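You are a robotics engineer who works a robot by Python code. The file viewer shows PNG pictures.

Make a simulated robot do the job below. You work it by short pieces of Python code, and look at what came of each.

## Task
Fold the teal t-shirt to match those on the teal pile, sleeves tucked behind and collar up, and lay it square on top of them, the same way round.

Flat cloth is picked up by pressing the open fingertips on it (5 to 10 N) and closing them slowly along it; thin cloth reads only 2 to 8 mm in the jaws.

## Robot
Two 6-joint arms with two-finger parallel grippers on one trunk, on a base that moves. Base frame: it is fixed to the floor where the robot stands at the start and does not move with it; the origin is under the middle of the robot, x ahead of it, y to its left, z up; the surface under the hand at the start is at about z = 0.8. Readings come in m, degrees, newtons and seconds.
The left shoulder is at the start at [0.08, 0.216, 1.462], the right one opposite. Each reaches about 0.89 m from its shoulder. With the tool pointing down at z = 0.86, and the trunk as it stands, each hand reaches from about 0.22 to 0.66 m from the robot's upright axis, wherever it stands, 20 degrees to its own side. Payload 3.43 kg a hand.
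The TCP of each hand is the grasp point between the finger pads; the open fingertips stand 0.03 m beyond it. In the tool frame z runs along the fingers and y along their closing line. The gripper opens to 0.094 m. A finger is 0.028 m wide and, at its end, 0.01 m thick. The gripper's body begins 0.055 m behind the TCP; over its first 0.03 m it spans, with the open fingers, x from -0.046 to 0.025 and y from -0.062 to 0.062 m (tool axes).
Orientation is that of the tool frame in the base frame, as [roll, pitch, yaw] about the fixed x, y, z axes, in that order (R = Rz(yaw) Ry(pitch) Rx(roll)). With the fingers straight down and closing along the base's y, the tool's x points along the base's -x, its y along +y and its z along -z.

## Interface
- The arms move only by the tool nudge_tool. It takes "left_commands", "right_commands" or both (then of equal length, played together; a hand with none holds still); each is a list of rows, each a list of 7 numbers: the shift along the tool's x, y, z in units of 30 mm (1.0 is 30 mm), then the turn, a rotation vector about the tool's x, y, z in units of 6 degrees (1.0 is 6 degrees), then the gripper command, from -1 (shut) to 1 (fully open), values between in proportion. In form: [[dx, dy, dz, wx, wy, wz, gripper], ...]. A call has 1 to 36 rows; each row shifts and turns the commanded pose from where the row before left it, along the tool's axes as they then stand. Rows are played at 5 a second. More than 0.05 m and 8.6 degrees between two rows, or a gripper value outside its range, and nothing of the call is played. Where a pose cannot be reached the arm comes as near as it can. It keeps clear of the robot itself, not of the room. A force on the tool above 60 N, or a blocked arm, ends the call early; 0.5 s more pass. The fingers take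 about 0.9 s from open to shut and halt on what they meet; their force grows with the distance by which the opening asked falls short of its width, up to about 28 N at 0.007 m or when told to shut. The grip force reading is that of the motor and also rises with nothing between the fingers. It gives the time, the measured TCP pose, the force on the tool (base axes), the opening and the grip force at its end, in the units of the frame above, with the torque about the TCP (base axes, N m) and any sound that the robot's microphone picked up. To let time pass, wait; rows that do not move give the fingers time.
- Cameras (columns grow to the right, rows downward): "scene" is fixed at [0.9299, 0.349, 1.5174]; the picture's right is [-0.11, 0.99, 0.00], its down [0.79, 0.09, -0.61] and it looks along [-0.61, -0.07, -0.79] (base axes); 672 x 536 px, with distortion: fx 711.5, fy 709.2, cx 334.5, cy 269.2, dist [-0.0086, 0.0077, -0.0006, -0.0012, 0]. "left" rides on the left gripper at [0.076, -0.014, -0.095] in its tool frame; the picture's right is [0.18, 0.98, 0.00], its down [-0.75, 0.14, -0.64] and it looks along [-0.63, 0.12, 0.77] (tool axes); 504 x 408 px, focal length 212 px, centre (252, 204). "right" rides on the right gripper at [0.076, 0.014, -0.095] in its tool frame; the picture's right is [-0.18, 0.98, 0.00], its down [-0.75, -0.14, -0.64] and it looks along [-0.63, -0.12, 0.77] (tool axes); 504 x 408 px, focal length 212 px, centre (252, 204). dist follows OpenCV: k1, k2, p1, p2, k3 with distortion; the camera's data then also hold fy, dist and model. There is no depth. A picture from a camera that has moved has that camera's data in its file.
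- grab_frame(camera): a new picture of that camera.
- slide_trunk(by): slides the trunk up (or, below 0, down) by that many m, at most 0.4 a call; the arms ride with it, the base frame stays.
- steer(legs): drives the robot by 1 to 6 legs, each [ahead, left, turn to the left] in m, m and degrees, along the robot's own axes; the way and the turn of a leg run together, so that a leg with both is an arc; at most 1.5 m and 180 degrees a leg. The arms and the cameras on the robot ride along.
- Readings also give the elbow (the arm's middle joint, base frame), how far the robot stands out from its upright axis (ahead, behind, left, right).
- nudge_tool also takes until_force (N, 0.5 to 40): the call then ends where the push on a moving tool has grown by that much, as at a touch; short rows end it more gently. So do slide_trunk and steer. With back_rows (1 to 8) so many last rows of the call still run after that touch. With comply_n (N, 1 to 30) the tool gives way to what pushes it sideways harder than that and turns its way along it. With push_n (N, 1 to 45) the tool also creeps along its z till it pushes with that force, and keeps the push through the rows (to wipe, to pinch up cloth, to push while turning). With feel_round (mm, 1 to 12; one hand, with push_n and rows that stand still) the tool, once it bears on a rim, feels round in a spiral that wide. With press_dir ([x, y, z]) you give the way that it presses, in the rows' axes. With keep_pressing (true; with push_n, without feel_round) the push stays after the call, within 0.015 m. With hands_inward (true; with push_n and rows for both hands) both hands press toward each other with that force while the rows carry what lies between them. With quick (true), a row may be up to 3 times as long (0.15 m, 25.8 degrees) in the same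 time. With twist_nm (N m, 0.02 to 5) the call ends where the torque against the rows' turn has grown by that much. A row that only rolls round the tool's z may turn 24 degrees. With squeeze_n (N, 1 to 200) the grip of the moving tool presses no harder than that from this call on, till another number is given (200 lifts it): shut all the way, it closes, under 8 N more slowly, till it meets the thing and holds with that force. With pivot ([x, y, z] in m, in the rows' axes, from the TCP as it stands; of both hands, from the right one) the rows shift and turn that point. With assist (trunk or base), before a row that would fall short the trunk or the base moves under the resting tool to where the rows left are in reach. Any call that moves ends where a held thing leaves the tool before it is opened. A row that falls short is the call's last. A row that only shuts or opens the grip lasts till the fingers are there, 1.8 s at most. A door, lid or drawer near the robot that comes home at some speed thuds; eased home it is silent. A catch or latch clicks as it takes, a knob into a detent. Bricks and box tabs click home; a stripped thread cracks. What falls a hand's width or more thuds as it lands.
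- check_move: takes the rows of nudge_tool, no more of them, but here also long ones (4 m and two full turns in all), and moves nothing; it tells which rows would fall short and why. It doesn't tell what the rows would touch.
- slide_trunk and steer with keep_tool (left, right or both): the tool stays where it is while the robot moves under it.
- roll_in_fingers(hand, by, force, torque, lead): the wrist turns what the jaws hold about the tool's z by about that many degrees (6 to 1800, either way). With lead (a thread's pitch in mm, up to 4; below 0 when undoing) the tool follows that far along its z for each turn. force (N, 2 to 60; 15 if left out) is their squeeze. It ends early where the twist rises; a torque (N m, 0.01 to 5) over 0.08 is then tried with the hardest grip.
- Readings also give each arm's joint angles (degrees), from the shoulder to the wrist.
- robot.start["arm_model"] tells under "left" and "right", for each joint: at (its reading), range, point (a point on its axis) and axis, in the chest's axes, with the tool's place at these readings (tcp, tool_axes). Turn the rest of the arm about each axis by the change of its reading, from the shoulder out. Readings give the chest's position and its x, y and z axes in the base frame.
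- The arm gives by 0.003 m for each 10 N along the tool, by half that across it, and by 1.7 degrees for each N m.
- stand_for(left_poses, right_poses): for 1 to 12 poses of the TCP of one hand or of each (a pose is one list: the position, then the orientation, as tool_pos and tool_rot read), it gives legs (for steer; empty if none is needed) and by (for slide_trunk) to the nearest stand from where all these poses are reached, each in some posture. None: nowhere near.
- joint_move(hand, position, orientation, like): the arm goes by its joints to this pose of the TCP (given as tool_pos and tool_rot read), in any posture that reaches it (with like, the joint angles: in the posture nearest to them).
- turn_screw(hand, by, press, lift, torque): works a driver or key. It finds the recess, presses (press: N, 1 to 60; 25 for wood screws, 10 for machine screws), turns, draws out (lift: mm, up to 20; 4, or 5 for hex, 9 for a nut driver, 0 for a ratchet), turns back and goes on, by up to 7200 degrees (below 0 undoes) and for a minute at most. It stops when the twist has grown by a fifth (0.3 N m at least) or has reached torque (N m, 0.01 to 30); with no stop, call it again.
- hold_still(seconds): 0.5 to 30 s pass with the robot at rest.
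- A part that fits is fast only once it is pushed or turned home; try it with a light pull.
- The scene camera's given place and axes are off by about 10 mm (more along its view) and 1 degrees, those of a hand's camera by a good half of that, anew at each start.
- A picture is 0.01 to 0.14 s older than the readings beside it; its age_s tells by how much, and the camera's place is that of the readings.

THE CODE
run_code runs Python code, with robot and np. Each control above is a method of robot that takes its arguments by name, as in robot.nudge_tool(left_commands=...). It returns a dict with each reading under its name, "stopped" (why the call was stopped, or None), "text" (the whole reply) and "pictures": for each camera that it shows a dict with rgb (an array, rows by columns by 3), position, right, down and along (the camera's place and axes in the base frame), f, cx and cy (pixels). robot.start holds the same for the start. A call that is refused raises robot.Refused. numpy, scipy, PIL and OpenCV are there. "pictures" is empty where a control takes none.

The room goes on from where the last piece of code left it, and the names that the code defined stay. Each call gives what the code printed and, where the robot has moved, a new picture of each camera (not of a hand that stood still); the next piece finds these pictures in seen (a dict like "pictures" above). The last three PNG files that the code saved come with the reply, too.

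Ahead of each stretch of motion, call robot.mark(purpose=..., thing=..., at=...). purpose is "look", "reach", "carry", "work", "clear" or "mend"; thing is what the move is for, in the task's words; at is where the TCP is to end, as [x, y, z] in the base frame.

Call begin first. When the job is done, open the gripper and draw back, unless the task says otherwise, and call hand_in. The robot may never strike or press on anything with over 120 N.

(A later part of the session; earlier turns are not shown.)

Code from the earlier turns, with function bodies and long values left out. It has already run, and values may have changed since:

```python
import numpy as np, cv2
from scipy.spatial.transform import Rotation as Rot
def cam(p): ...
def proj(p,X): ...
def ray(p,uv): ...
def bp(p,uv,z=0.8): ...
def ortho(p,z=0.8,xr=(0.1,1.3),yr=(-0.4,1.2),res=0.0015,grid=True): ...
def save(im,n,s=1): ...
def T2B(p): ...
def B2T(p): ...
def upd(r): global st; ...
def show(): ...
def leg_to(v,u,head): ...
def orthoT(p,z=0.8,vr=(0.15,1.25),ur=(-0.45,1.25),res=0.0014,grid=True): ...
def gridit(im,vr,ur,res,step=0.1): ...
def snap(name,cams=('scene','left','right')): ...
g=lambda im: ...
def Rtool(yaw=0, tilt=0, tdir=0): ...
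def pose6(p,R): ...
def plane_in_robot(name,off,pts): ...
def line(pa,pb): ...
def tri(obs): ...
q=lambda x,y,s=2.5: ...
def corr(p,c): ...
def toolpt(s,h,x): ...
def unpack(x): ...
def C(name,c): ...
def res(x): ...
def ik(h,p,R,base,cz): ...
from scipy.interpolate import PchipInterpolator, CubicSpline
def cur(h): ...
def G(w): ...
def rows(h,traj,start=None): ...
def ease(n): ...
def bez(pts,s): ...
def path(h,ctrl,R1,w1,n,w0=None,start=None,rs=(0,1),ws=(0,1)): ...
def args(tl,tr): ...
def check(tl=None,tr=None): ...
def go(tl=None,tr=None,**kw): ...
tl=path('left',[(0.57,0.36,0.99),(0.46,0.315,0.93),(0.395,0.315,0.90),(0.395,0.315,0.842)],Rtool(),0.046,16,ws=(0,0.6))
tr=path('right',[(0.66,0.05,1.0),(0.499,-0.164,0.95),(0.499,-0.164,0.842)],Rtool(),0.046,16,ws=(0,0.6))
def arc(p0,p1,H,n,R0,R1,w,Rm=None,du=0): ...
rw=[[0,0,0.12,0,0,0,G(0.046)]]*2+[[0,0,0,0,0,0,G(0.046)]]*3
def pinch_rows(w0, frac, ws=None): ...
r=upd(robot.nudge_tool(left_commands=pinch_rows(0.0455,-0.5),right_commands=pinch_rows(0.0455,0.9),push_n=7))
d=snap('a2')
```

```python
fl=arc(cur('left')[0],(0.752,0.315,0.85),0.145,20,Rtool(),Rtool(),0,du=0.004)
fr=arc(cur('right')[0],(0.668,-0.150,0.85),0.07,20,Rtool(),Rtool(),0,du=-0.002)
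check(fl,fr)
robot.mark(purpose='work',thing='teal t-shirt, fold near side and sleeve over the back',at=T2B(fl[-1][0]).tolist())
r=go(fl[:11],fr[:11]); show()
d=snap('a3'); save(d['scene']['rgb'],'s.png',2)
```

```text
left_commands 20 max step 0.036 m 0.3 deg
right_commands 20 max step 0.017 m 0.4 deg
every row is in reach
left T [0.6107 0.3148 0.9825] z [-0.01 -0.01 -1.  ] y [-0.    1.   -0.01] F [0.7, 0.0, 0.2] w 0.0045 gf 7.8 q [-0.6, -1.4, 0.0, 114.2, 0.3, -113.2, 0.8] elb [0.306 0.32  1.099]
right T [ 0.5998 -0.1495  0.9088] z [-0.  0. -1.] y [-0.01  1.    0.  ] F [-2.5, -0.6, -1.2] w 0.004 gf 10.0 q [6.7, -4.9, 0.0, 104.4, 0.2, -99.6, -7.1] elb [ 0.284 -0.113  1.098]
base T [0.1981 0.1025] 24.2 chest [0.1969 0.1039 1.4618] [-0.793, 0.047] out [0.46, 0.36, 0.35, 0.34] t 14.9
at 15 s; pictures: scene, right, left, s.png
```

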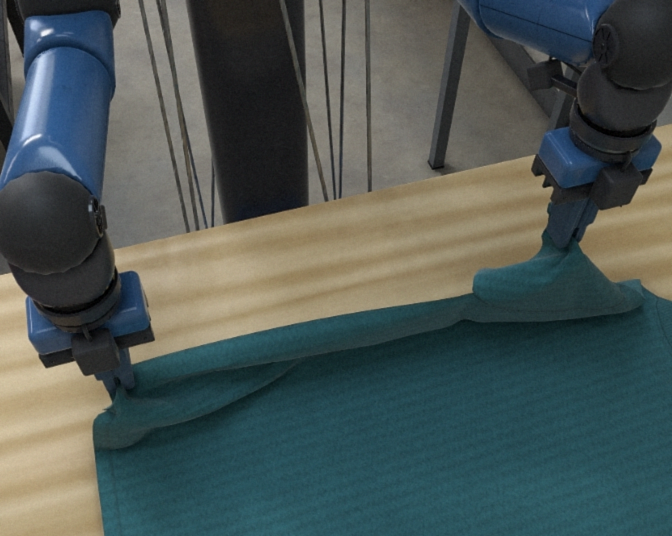

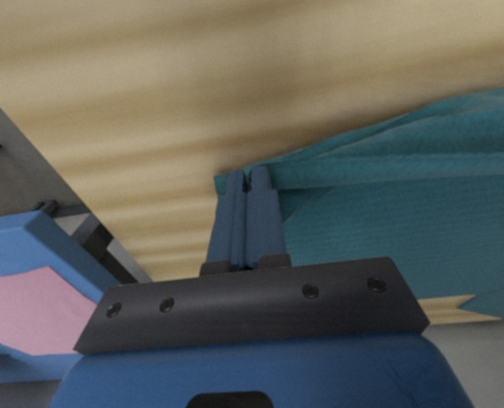

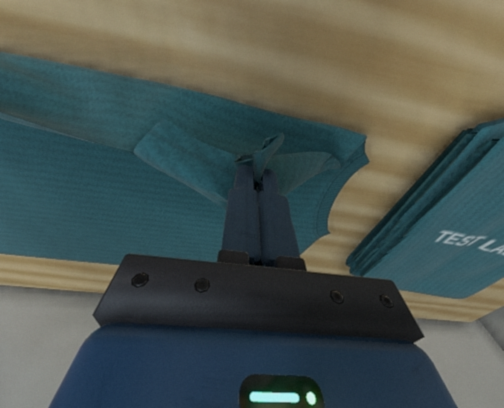

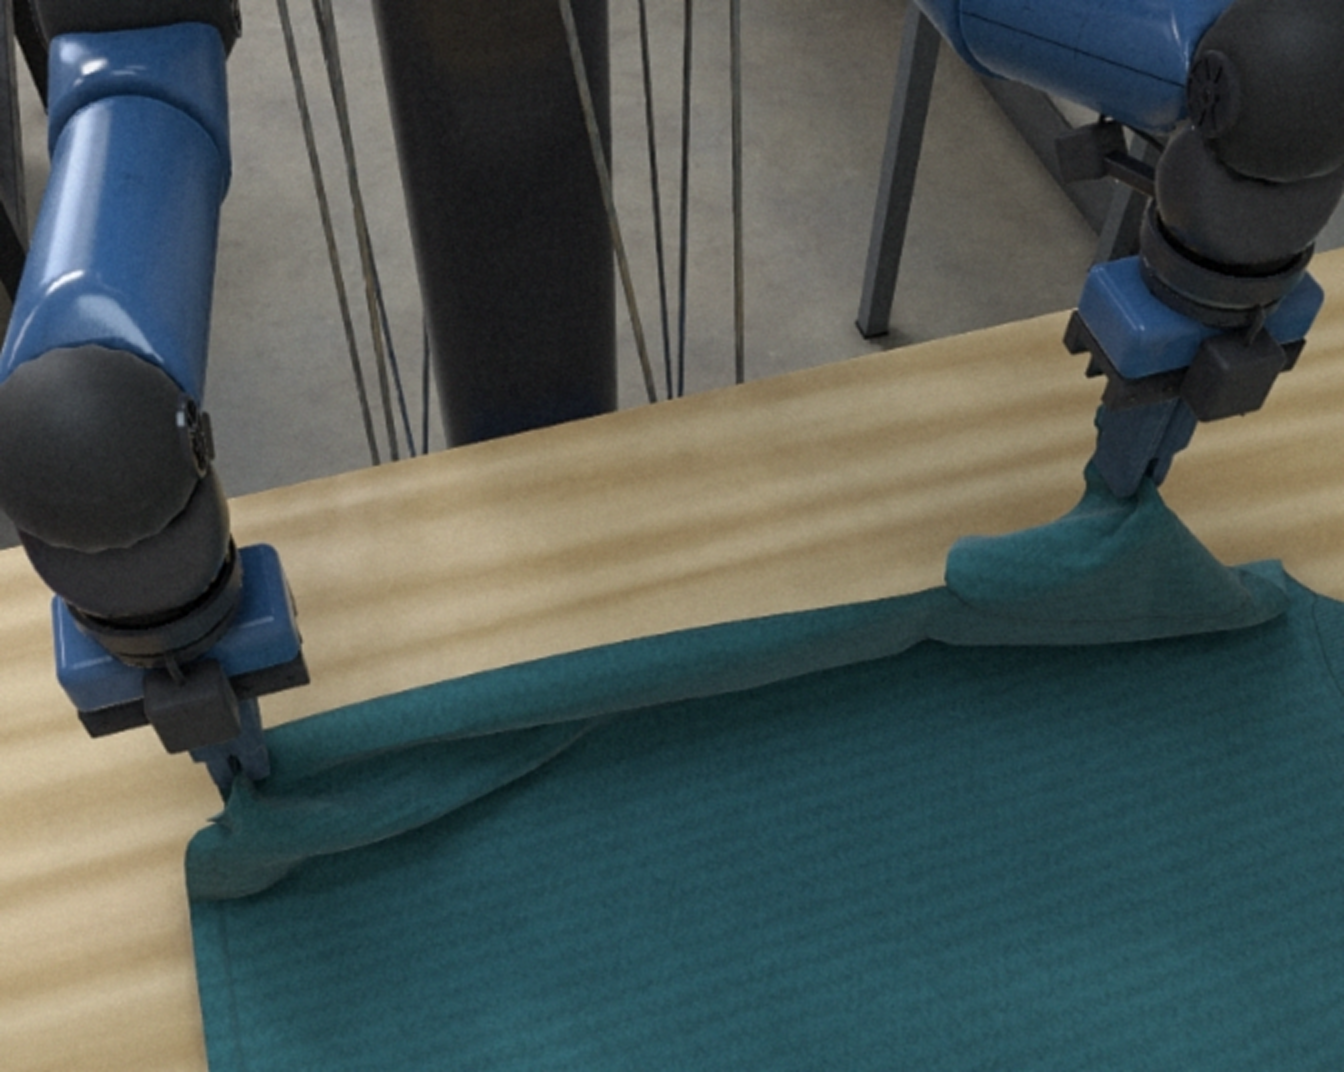

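```python
def gam(im,g=0.7): return (255*(im/255.)**g).astype(np.uint8)
save(gam(d['left']['rgb'][:300]),'l.png',3); save(gam(d['right']['rgb'][:330]),'r.png',3)
save(gam(orthoT(C('a3','left'),z=0.803,vr=(0.45,0.9),ur=(-0.2,0.6),res=0.0007)),'ol.png')
```

```text
at 15 s; pictures: l.png, r.png, ol.png
```

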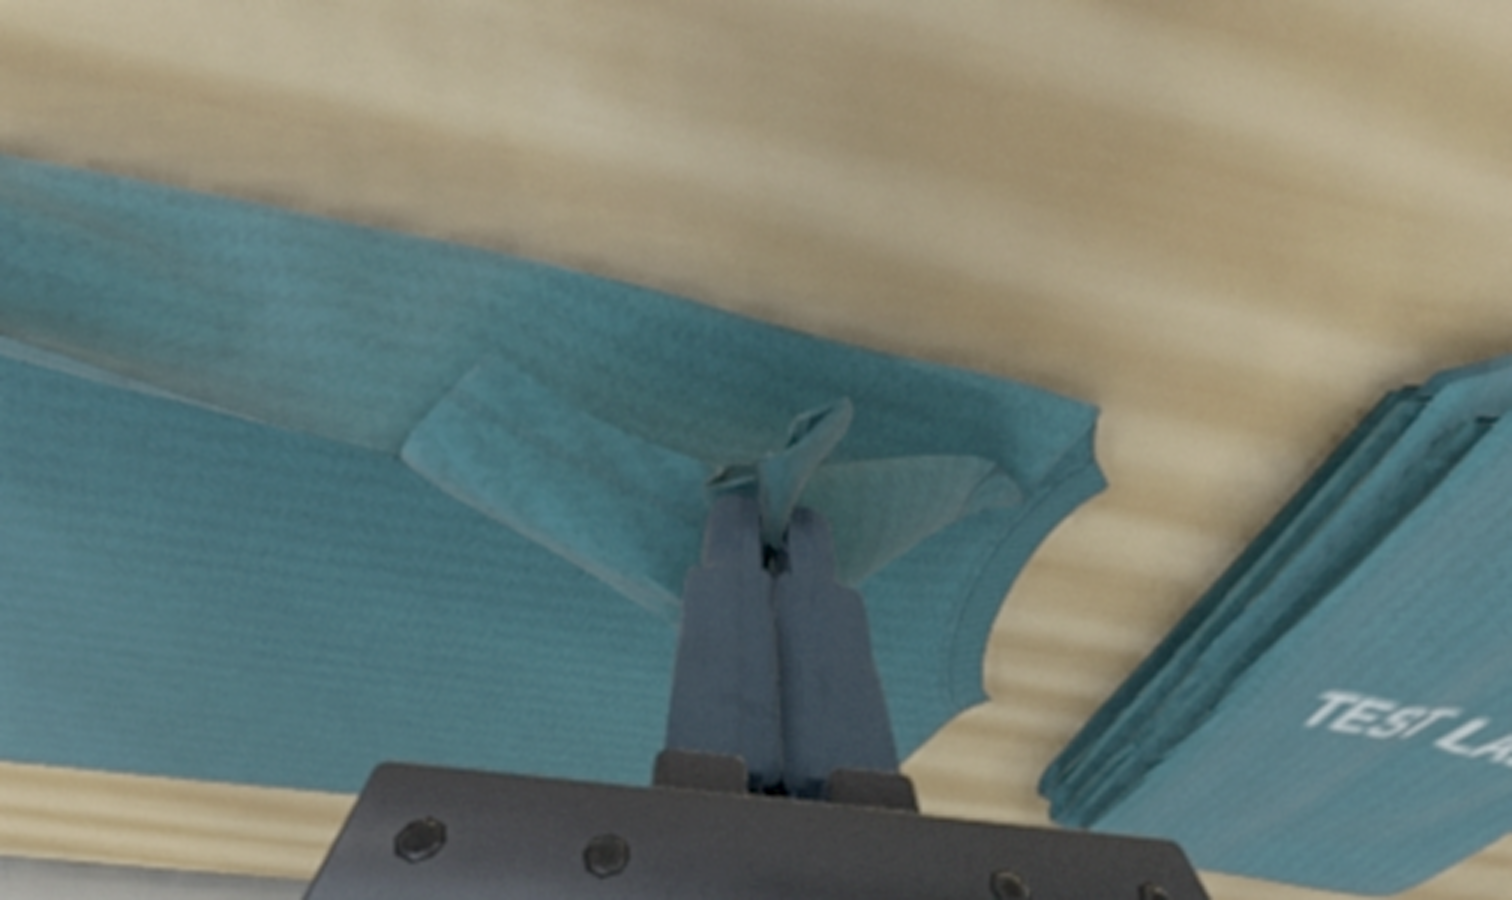

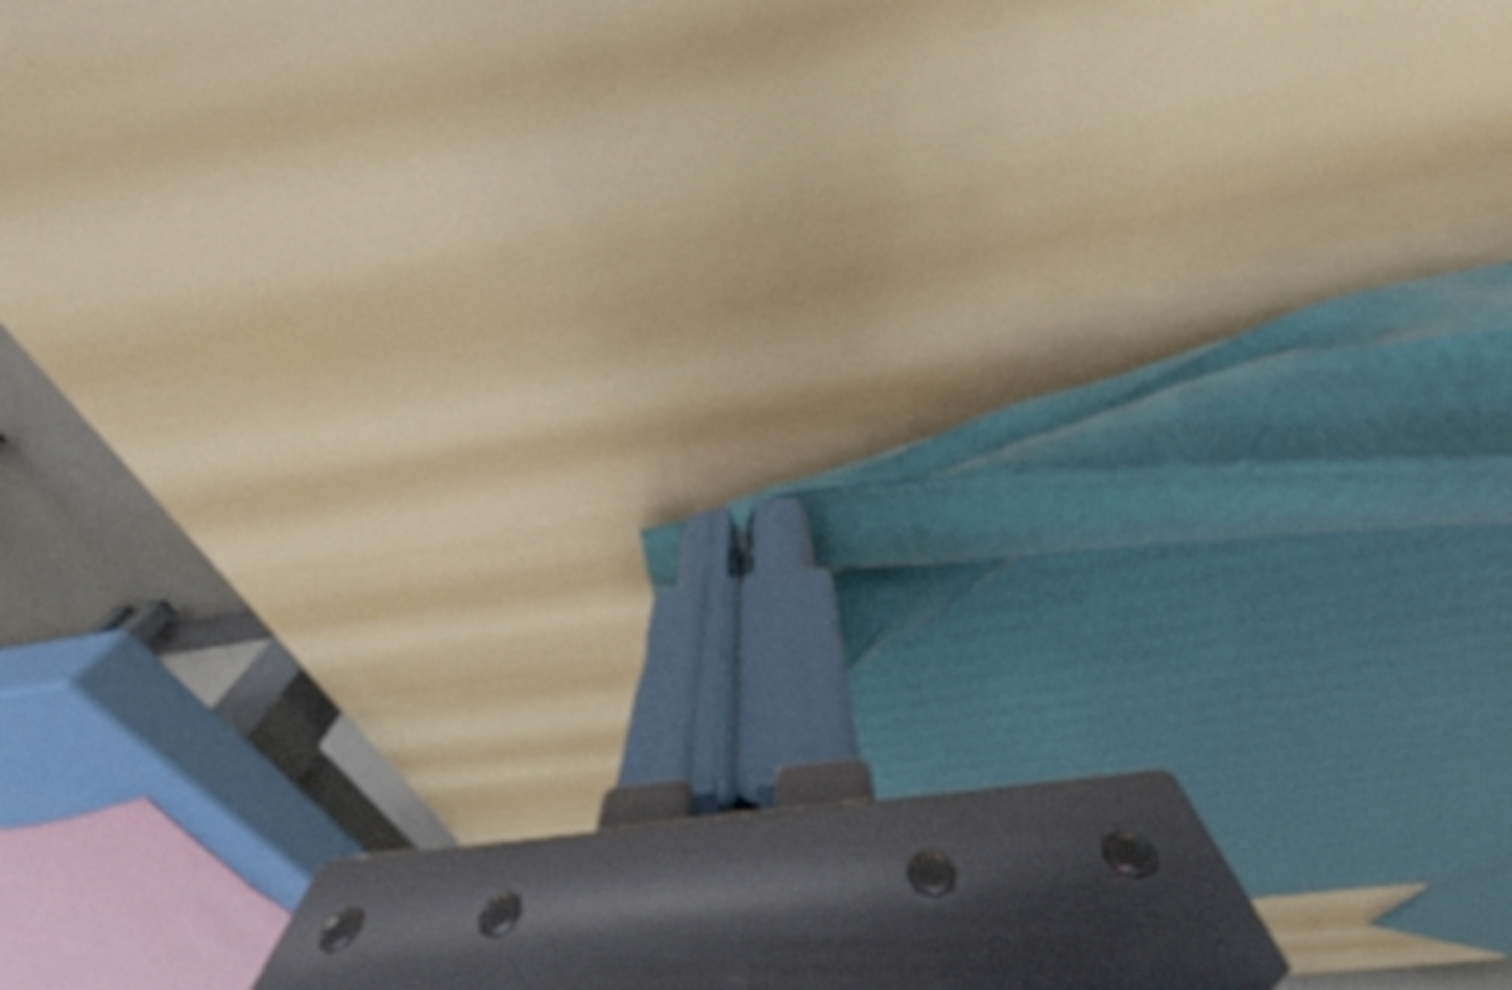

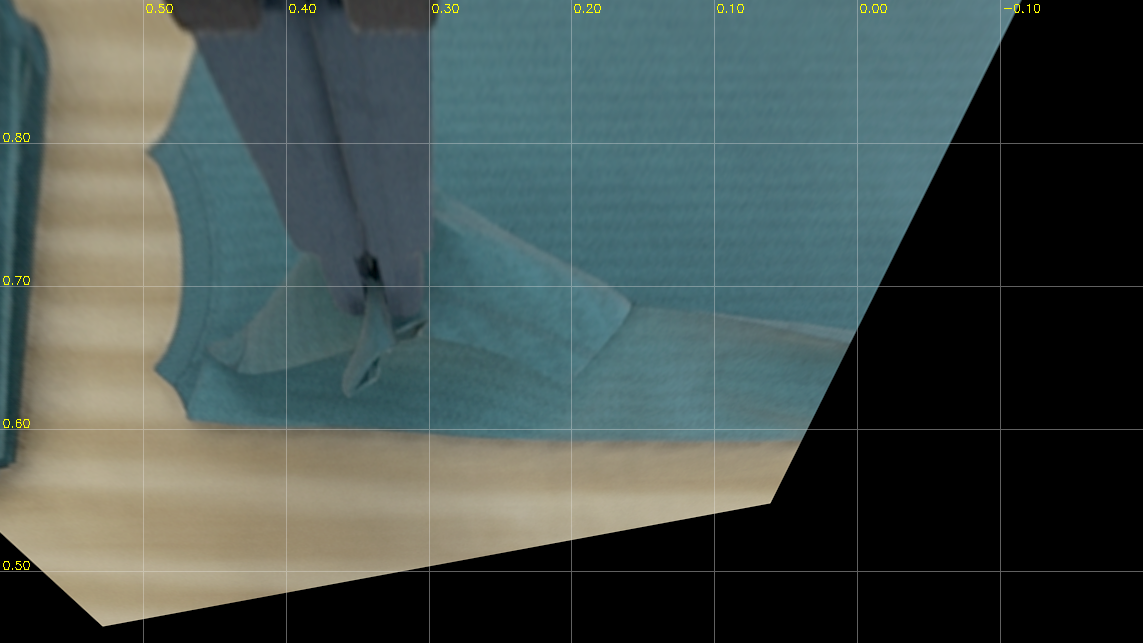

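```python
save(gam(orthoT(C('a3','right'),z=0.803,vr=(0.5,1.2),ur=(-0.35,0.45),res=0.0008)),'or.png')
save(gam(orthoT(C('a3','scene'),z=0.803,vr=(0.45,0.9),ur=(-0.3,0.6),res=0.0008)),'os.png')
for cz in (1.46,1.42,1.38,1.34):
  print('cz',cz)
  for h,tip,t in (('left',(0.72,0.315,0.86),-10),('left',(0.72,0.315,0.86),-25),('left',(0.72,0.315,0.86),-35),('right',(0.65,-0.15,0.85),-25),('right',(0.65,-0.15,0.85),-35),('right',(0.65,-0.15,0.85),-45)):
    R=Rtool(0,t); print(h,tip,t,ik(h,np.array(tip)-0.03*R[:,2],R,(0.197,0.104,0),cz))
```

```text
cz 1.46
left (0.72, 0.315, 0.86) -10 yaw -1 q2 22 q4 67 q6 98 D 0.608 elbow [0.444 0.318 1.137]
left (0.72, 0.315, 0.86) -25 yaw -1 q2 37 q4 38 q6 100 D 0.666 elbow [0.522 0.318 1.191]
left (0.72, 0.315, 0.86) -35 far by 0.023
right (0.65, -0.15, 0.85) -25 yaw -5 q2 21 q4 63 q6 109 D 0.618 elbow [ 0.439 -0.125  1.134]
right (0.65, -0.15, 0.85) -35 yaw -4 q2 30 q4 44 q6 109 D 0.658 elbow [ 0.491 -0.128  1.166]
right (0.65, -0.15, 0.85) -45 far by 0.016
cz 1.42
left (0.72, 0.315, 0.86) -10 yaw -1 q2 21 q4 75 q6 106 D 0.585 elbow [0.441 0.318 1.095]
left (0.72, 0.315, 0.86) -25 yaw -1 q2 33 q4 52 q6 110 D 0.644 elbow [0.506 0.318 1.137]
left (0.72, 0.315, 0.86) -35 far by 0.001
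right (0.65, -0.15, 0.85) -25 yaw -5 q2 19 q4 72 q6 117 D 0.593 elbow [ 0.432 -0.124  1.091]
right (0.65, -0.15, 0.85) -35 yaw -4 q2 27 q4 57 q6 119 D 0.634 elbow [ 0.474 -0.127  1.114]
right (0.65, -0.15, 0.85) -45 yaw -4 q2 39 q4 31 q6 115 D 0.675 elbow [ 0.532 -0.13   1.16 ]
cz 1.38
left (0.72, 0.315, 0.86) -10 yaw -1 q2 21 q4 82 q6 113 D 0.563 elbow [0.443 0.318 1.056]
left (0.72, 0.315, 0.86) -25 yaw -1 q2 32 q4 61 q6 118 D 0.623 elbow [0.5   0.318 1.092]
left (0.72, 0.315, 0.86) -35 yaw -0 q2 42 q4 40 q6 117 D 0.664 elbow [0.546 0.318 1.135]
right (0.65, -0.15, 0.85) -25 yaw -5 q2 19 q4 80 q6 124 D 0.570 elbow [ 0.431 -0.124  1.05 ]
right (0.65, -0.15, 0.85) -35 yaw -4 q2 26 q4 66 q6 127 D 0.611 elbow [ 0.467 -0.126  1.07 ]
right (0.65, -0.15, 0.85) -45 yaw -4 q2 34 q4 48 q6 126 D 0.652 elbow [ 0.508 -0.128  1.099]
cz 1.34
left (0.72, 0.315, 0.86) -10 yaw -1 q2 22 q4 87 q6 120 D 0.544 elbow [0.449 0.318 1.019]
left (0.72, 0.315, 0.86) -25 yaw -1 q2 32 q4 68 q6 125 D 0.605 elbow [0.5   0.318 1.053]
left (0.72, 0.315, 0.86) -35 yaw -0 q2 40 q4 51 q6 126 D 0.645 elbow [0.537 0.318 1.085]
right (0.65, -0.15, 0.85) -25 yaw -5 q2 20 q4 86 q6 131 D 0.549 elbow [ 0.435 -0.125  1.012]
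right (0.65, -0.15, 0.85) -35 yaw -4 q2 26 q4 73 q6 134 D 0.590 elbow [ 0.466 -0.126  1.029]
right (0.65, -0.15, 0.85) -45 yaw -4 q2 32 q4 58 q6 135 D 0.630 elbow [ 0.499 -0.128  1.052]
at 15 s; pictures: or.png, os.png
```

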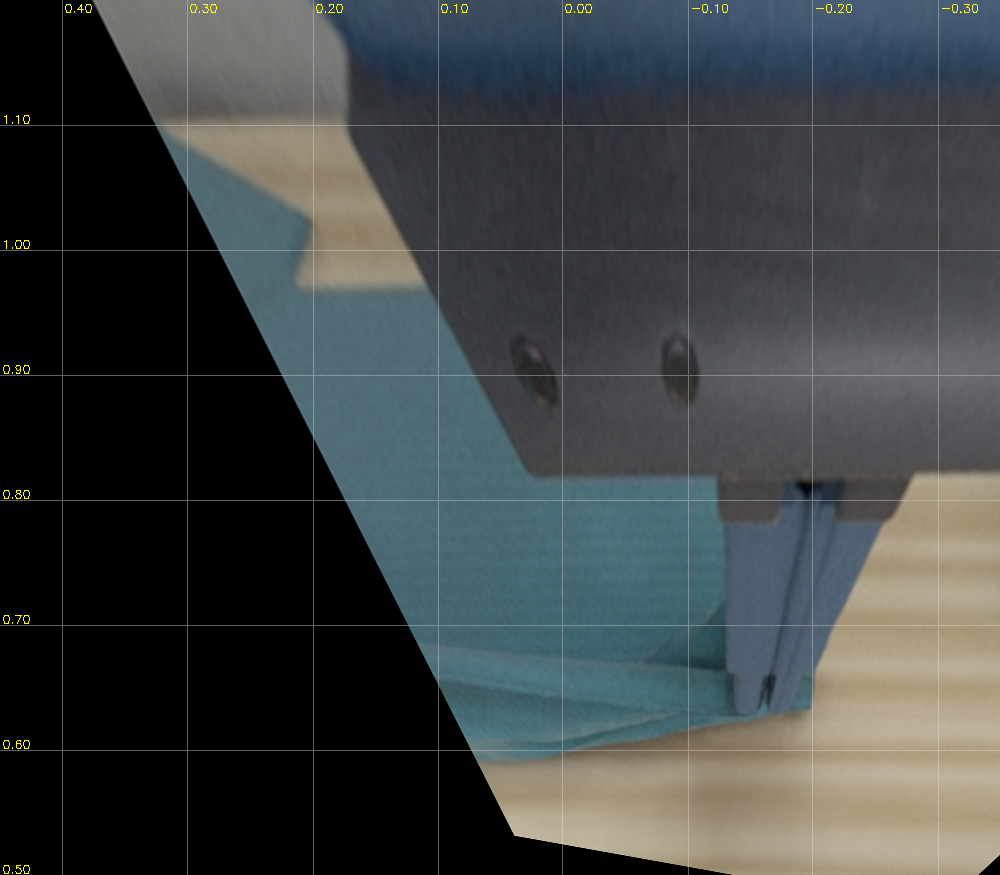

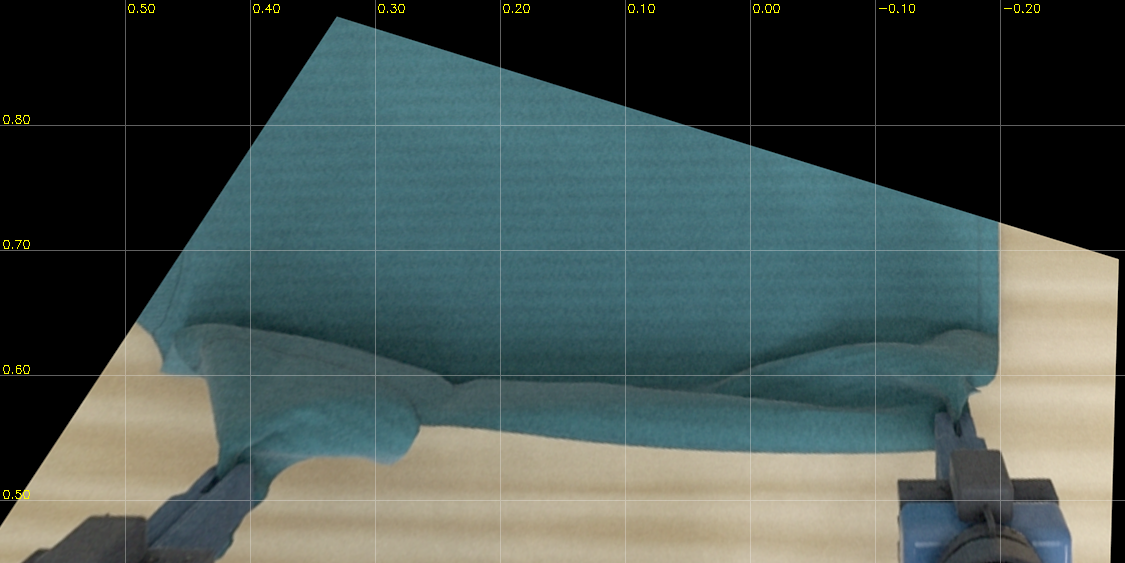

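```python
def Rls(h,lean,spin,tilt=0):
    s=1 if h=='right' else -1
    return Rot.from_euler('y',-tilt,degrees=True).as_matrix()@Rot.from_euler('x',s*lean,degrees=True).as_matrix()@np.diag([-1.,1,-1])@Rot.from_euler('z',s*spin,degrees=True).as_matrix()
def tip(h):
    p,R=cur(h); return p+0.03*R[:,2]
def keytraj(h,keys,n,w=0,ts=None,e=None):
    # keys: rows of (v,u,z of the fingertips, lean, spin, tilt)
    K=np.array(keys,float); ts=np.linspace(0,1,len(K)) if ts is None else ts
    f=PchipInterpolator(ts,K); out=[]
    for s in (ease(n) if e is None else e):
        k=f(min(s,1)); R=Rls(h,*k[3:6]); out.append((k[:3]-0.03*R[:,2],R,w))
    return out
def soft(n,a=0.3):
    t=np.arange(1,n+1)/n; return a*(3*t**2-2*t**3)+(1-a)*t
l1=keytraj('left',[[*tip('left'),0,0,0],[0.61,0.313,0.955,38,42,0],[0.615,0.311,0.958,58,95,0]],18,e=soft(18))
r1=keytraj('right',[[*tip('right'),0,0,0],[0.60,-0.148,0.881,38,42,0],[0.605,-0.147,0.884,60,95,0]],18,e=soft(18))
l2=keytraj('left',[[0.615,0.311,0.958,58,95,0],[0.70,0.308,0.925,52,130,3],[0.755,0.305,0.845,40,160,8]],14,e=soft(14))
r2=keytraj('right',[[0.605,-0.147,0.884,60,95,0],[0.655,-0.147,0.868,53,130,0],[0.685,-0.147,0.83,42,160,0]],14,e=soft(14))
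check(l1+l2,r1+r2)
```

```text
left_commands 32 max step 0.014 m 7.0 deg
right_commands 32 max step 0.008 m 7.1 deg
left hand would fall short: row 16 (row 16: joint 5 at its end (1 is at the shoulder); short by 0.002 m and 6.0 degrees; another posture of the arm reaches the last pose; with assist the robot looks for a place from which the rows are in reach)
at 16 s; pictures: scene
```

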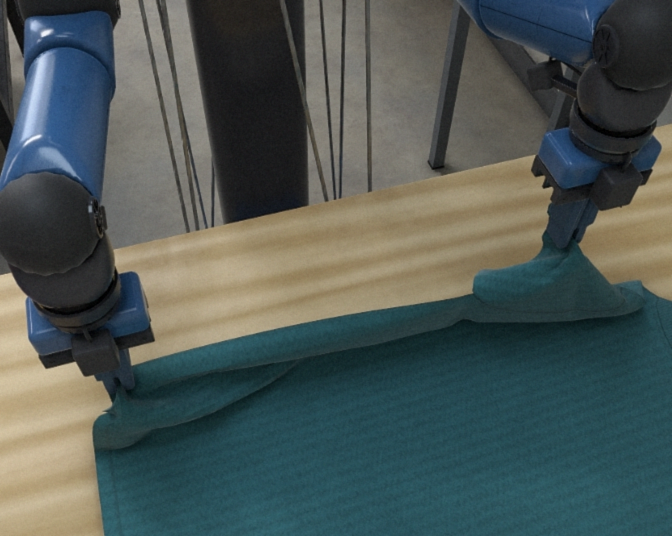

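```python
l1=keytraj('left',[[*tip('left'),0,0,0],[0.61,0.313,0.954,33,44,8],[0.615,0.311,0.955,52,100,14]],18,e=soft(18))
l2=keytraj('left',[[0.615,0.311,0.955,52,100,14],[0.70,0.308,0.925,48,132,10],[0.755,0.305,0.845,40,160,8]],14,e=soft(14))
t=check(l1+l2,r1+r2)
if 'every row' in t:
    robot.mark(purpose='work',thing='teal t-shirt, turn the held near edge over with the fold',at=T2B(l2[-1][0]).tolist())
    r=go(l1,r1); show()
    d=snap('a4'); save(gam(d['scene']['rgb']),'s.png',2); save(gam(d['left']['rgb']),'l.png',2); save(gam(d['right']['rgb']),'r.png',2)
```

```text
left_commands 32 max step 0.015 m 6.7 deg
right_commands 32 max step 0.008 m 7.1 deg
every row is in reach
left T [0.6107 0.3339 0.9725] z [ 0.15 -0.78 -0.6 ] y [-0.99 -0.11 -0.11] F [-1.5, 0.3, -0.6] w 0.0045 gf 8.1 q [30.1, -1.2, 0.0, 97.4, 52.8, -109.0, 75.4] elb [0.303 0.334 1.099]
right T [ 0.6054 -0.1739  0.8985] z [-0.    0.87 -0.5 ] y [ 1.   -0.04 -0.08] F [-0.8, 1.0, -2.4] w 0.004 gf 8.7 q [36.2, 11.3, 0.0, 64.5, 49.2, -112.1, 62.7] elb [ 0.364 -0.176  1.114]
base T [0.1981 0.1025] 24.2 chest [0.1977 0.1038 1.4618] [-0.793, 0.047] out [0.46, 0.36, 0.45, 0.52] t 20.1
at 20 s; pictures: scene, right, left, s.png, l.png, r.png
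```

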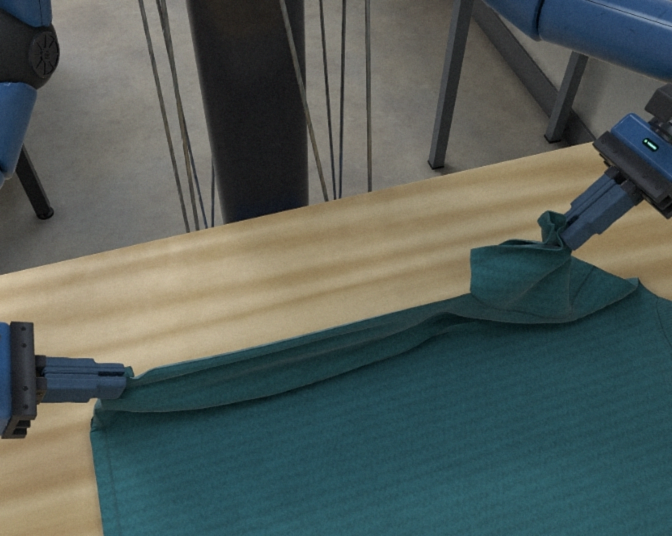

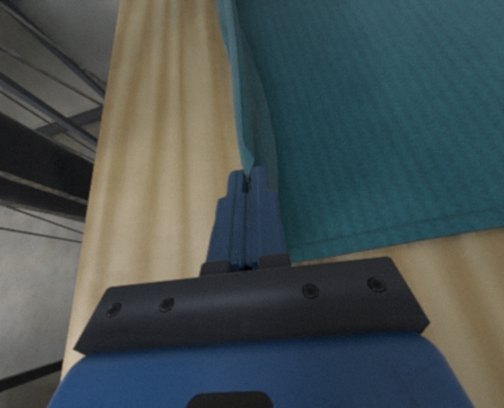

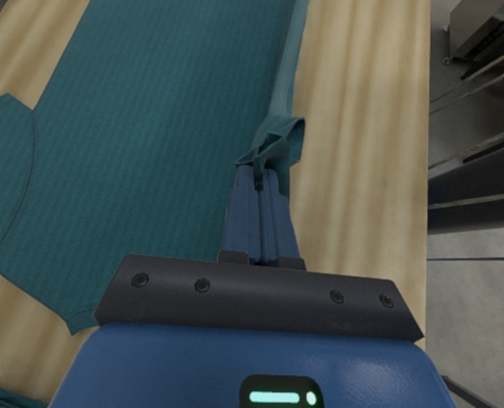

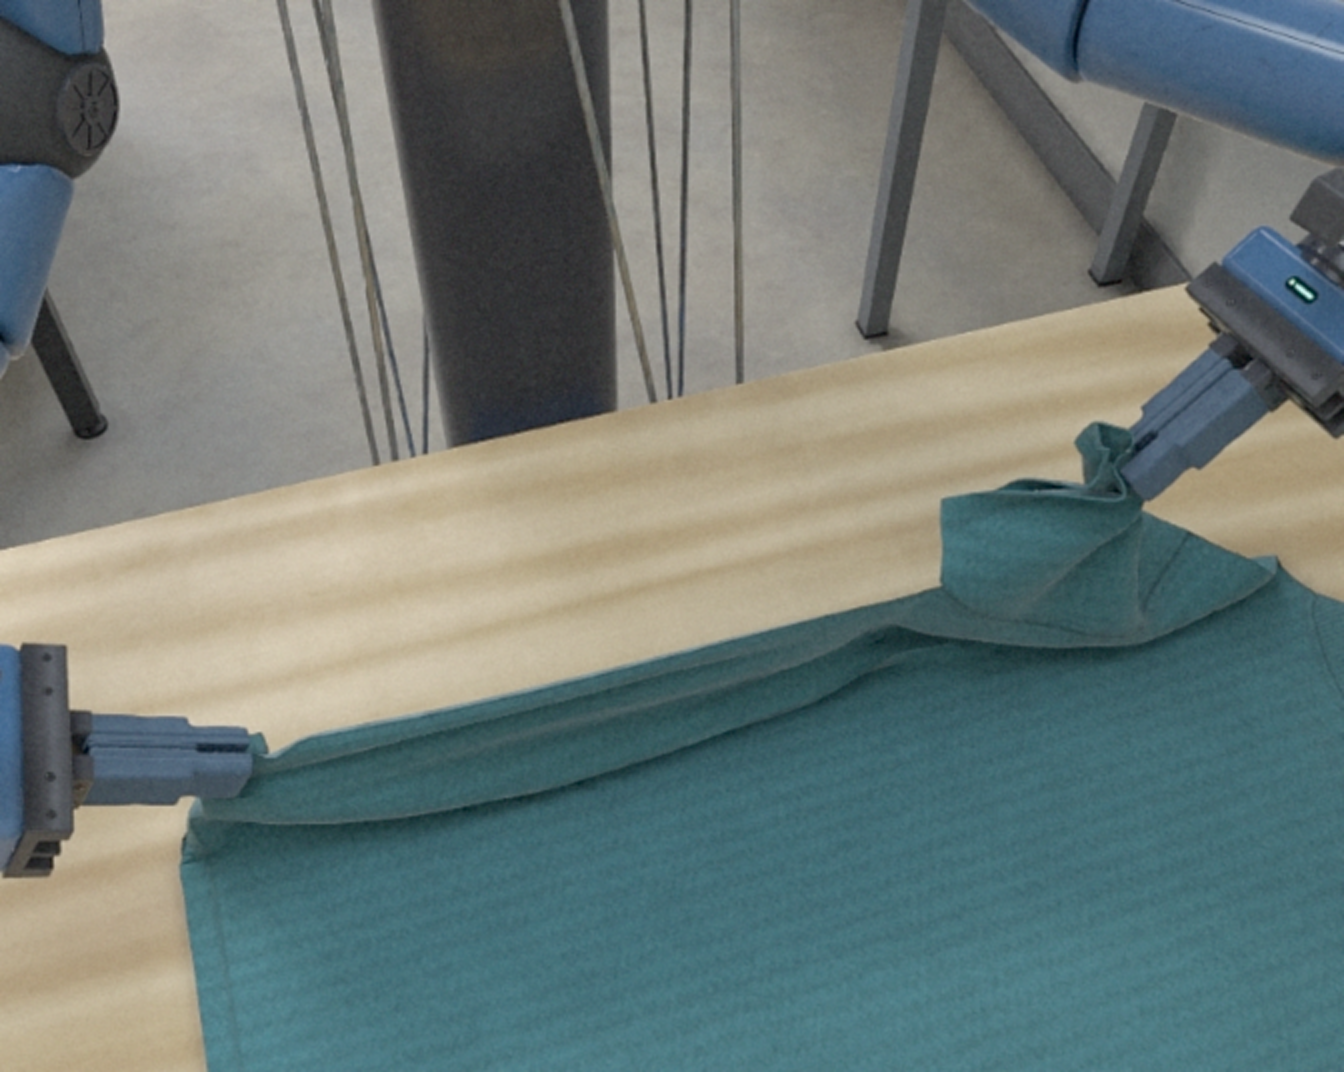

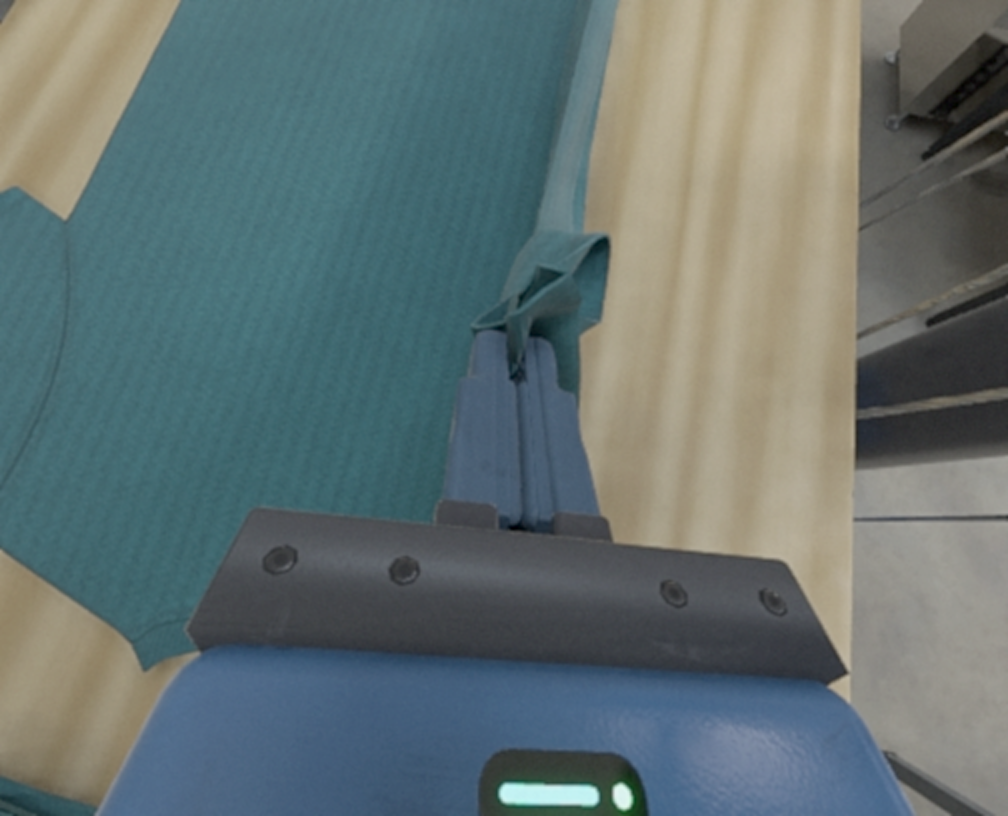

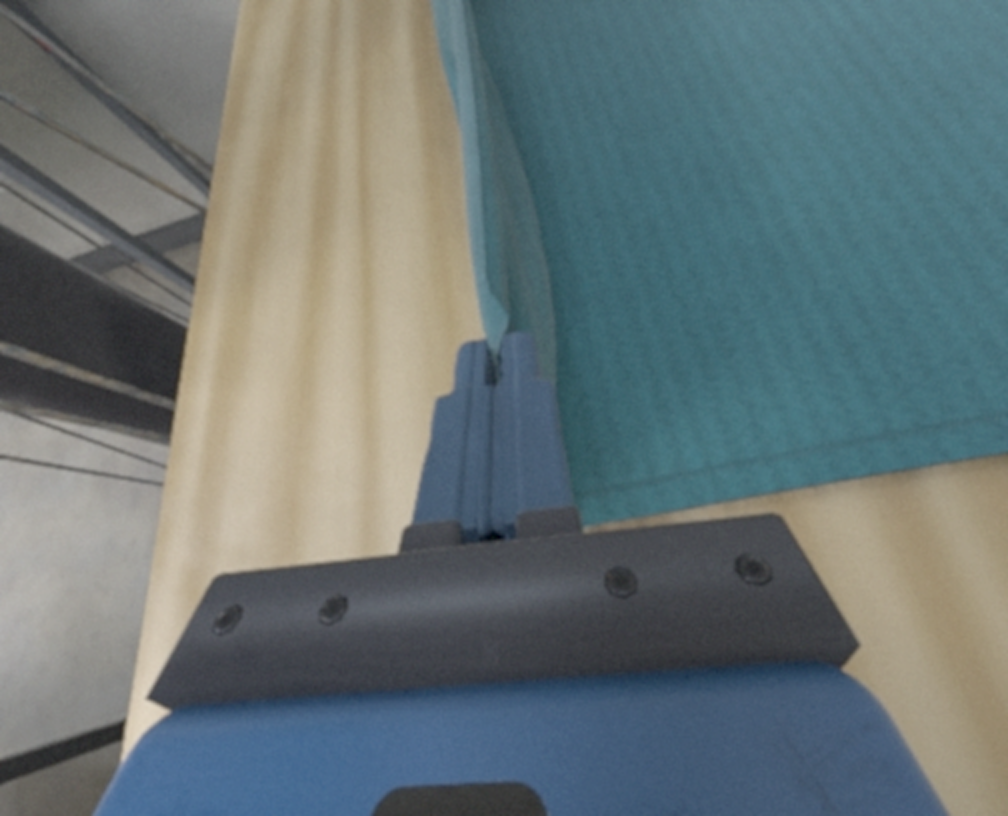

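```python
l2=keytraj('left',[[*tip('left'),52,100,14],[0.70,0.303,0.925,48,132,10],[0.75,0.298,0.845,40,160,8]],14,e=soft(14))
r2=keytraj('right',[[*tip('right'),60,95,0],[0.655,-0.147,0.868,53,130,0],[0.683,-0.147,0.83,42,160,0]],14,e=soft(14))
robot.mark(purpose='work',thing='teal t-shirt, lay near side and sleeve on the back',at=T2B(l2[-1][0]).tolist())
r=go(l2,r2); show()
d=snap('a5'); save(gam(d['scene']['rgb']),'s.png',2); save(gam(d['left']['rgb']),'l.png',2); save(gam(orthoT(C('a5','scene'),z=0.806,vr=(0.45,0.9),ur=(-0.3,0.6),res=0.0008)),'os.png')
```

```text
left T [0.7468 0.3175 0.8673] z [ 0.1  -0.64 -0.76] y [-0.42 -0.72  0.55] F [-2.0, 0.2, 1.4] w 0.0043 gf 7.5 q [16.3, 21.7, 0.0, 53.7, 40.7, -83.4, 132.9] elb [0.439 0.367 1.139]
right T [ 0.6831 -0.1676  0.8522] z [-0.    0.66 -0.75] y [ 0.34 -0.7  -0.63] F [-0.9, 1.5, -0.2] w 0.004 gf 9.8 q [25.3, 19.4, 0.0, 53.9, 36.9, -93.3, 130.3] elb [ 0.418 -0.178  1.132]
base T [0.1981 0.1025] 24.2 chest [0.1977 0.1039 1.4618] [-0.793, 0.047] out [0.64, 0.36, 0.41, 0.47] t 23.6
at 24 s; pictures: scene, right, left, s.png, l.png, os.png
```

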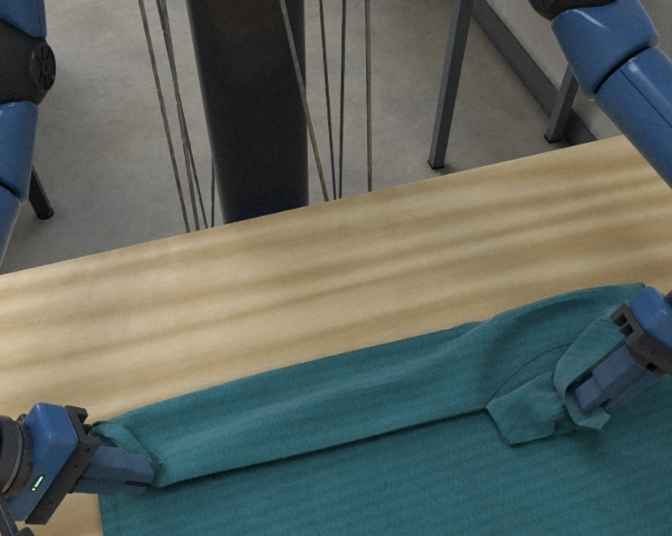

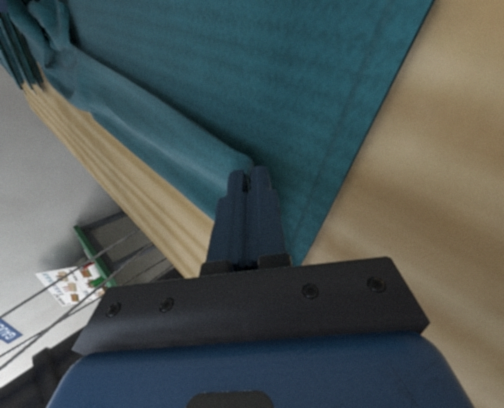

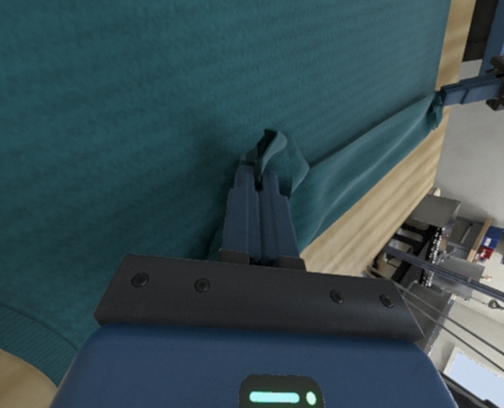

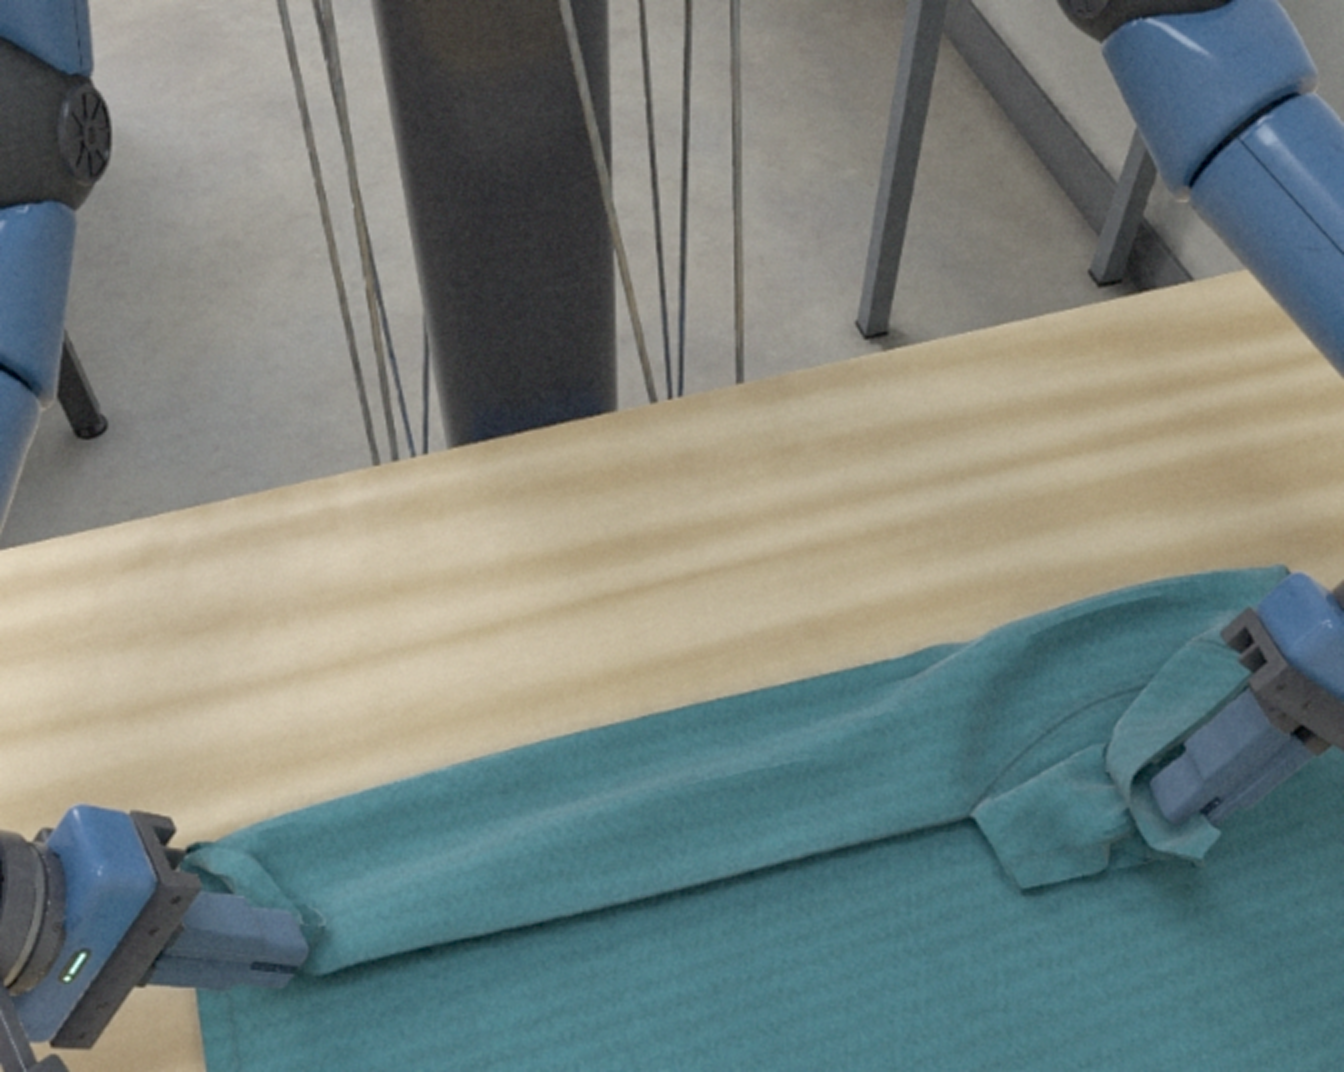

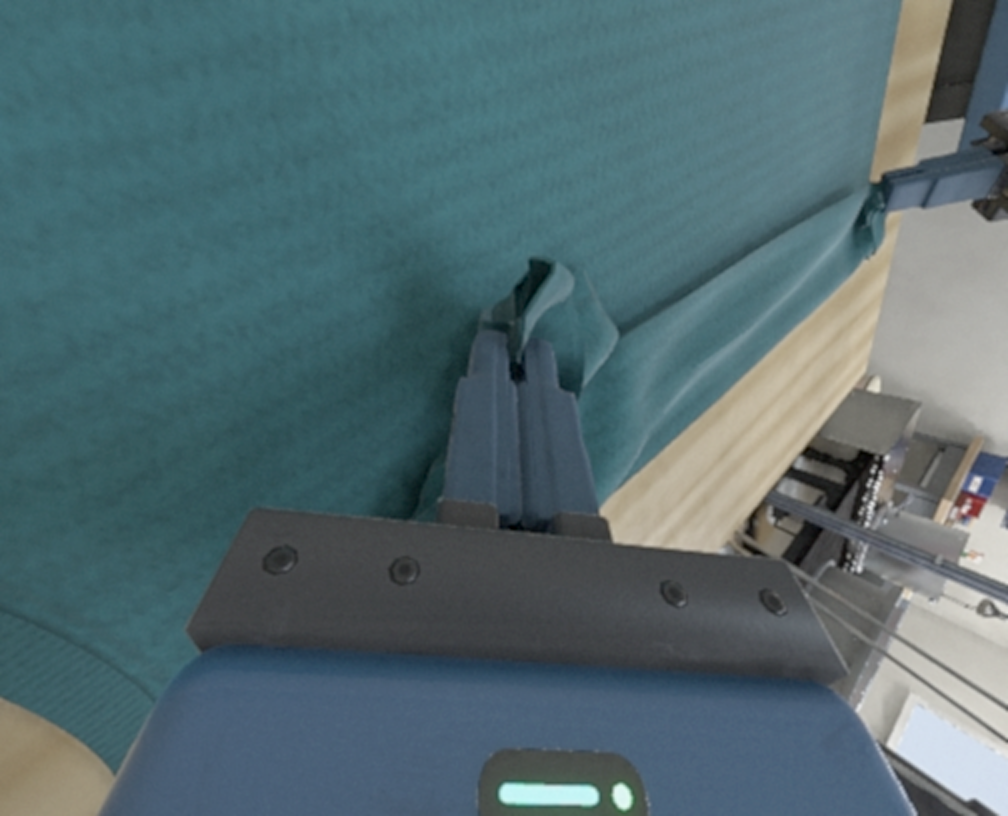

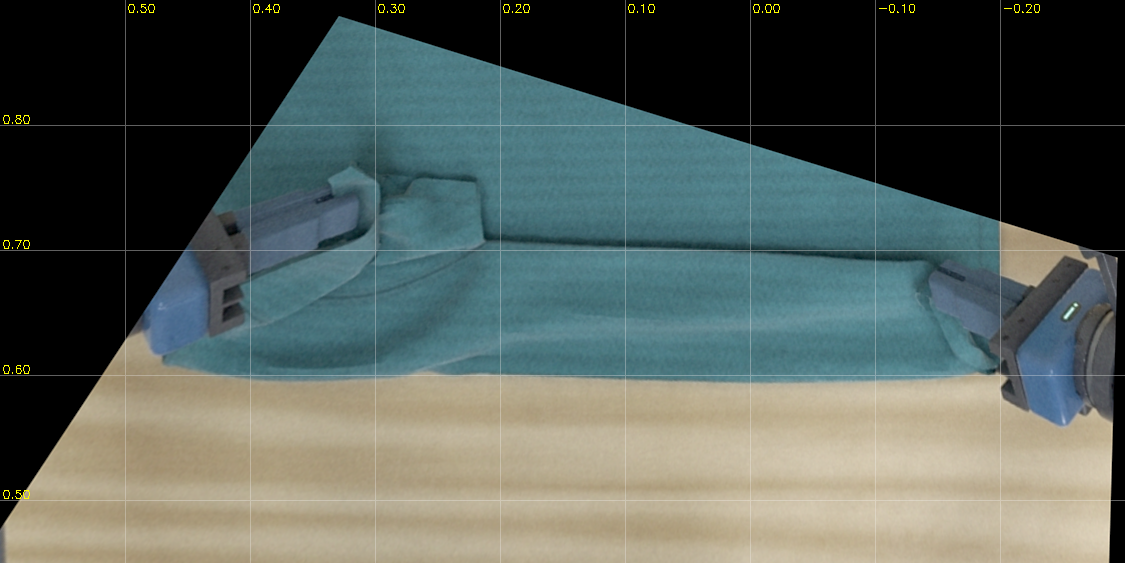

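```python
kw=dict(z=0.803,vr=(0.5,1.15),ur=(-0.3,0.6),res=0.0008)
save(gam(orthoT(C('a5','left'),**kw)),'ol.png'); save(gam(orthoT(C('a5','right'),**kw)),'or.png'); save(gam(orthoT(C('a4','left'),**kw)),'ol4.png')
```

```text
at 24 s; pictures: ol.png, or.png, ol4.png
```

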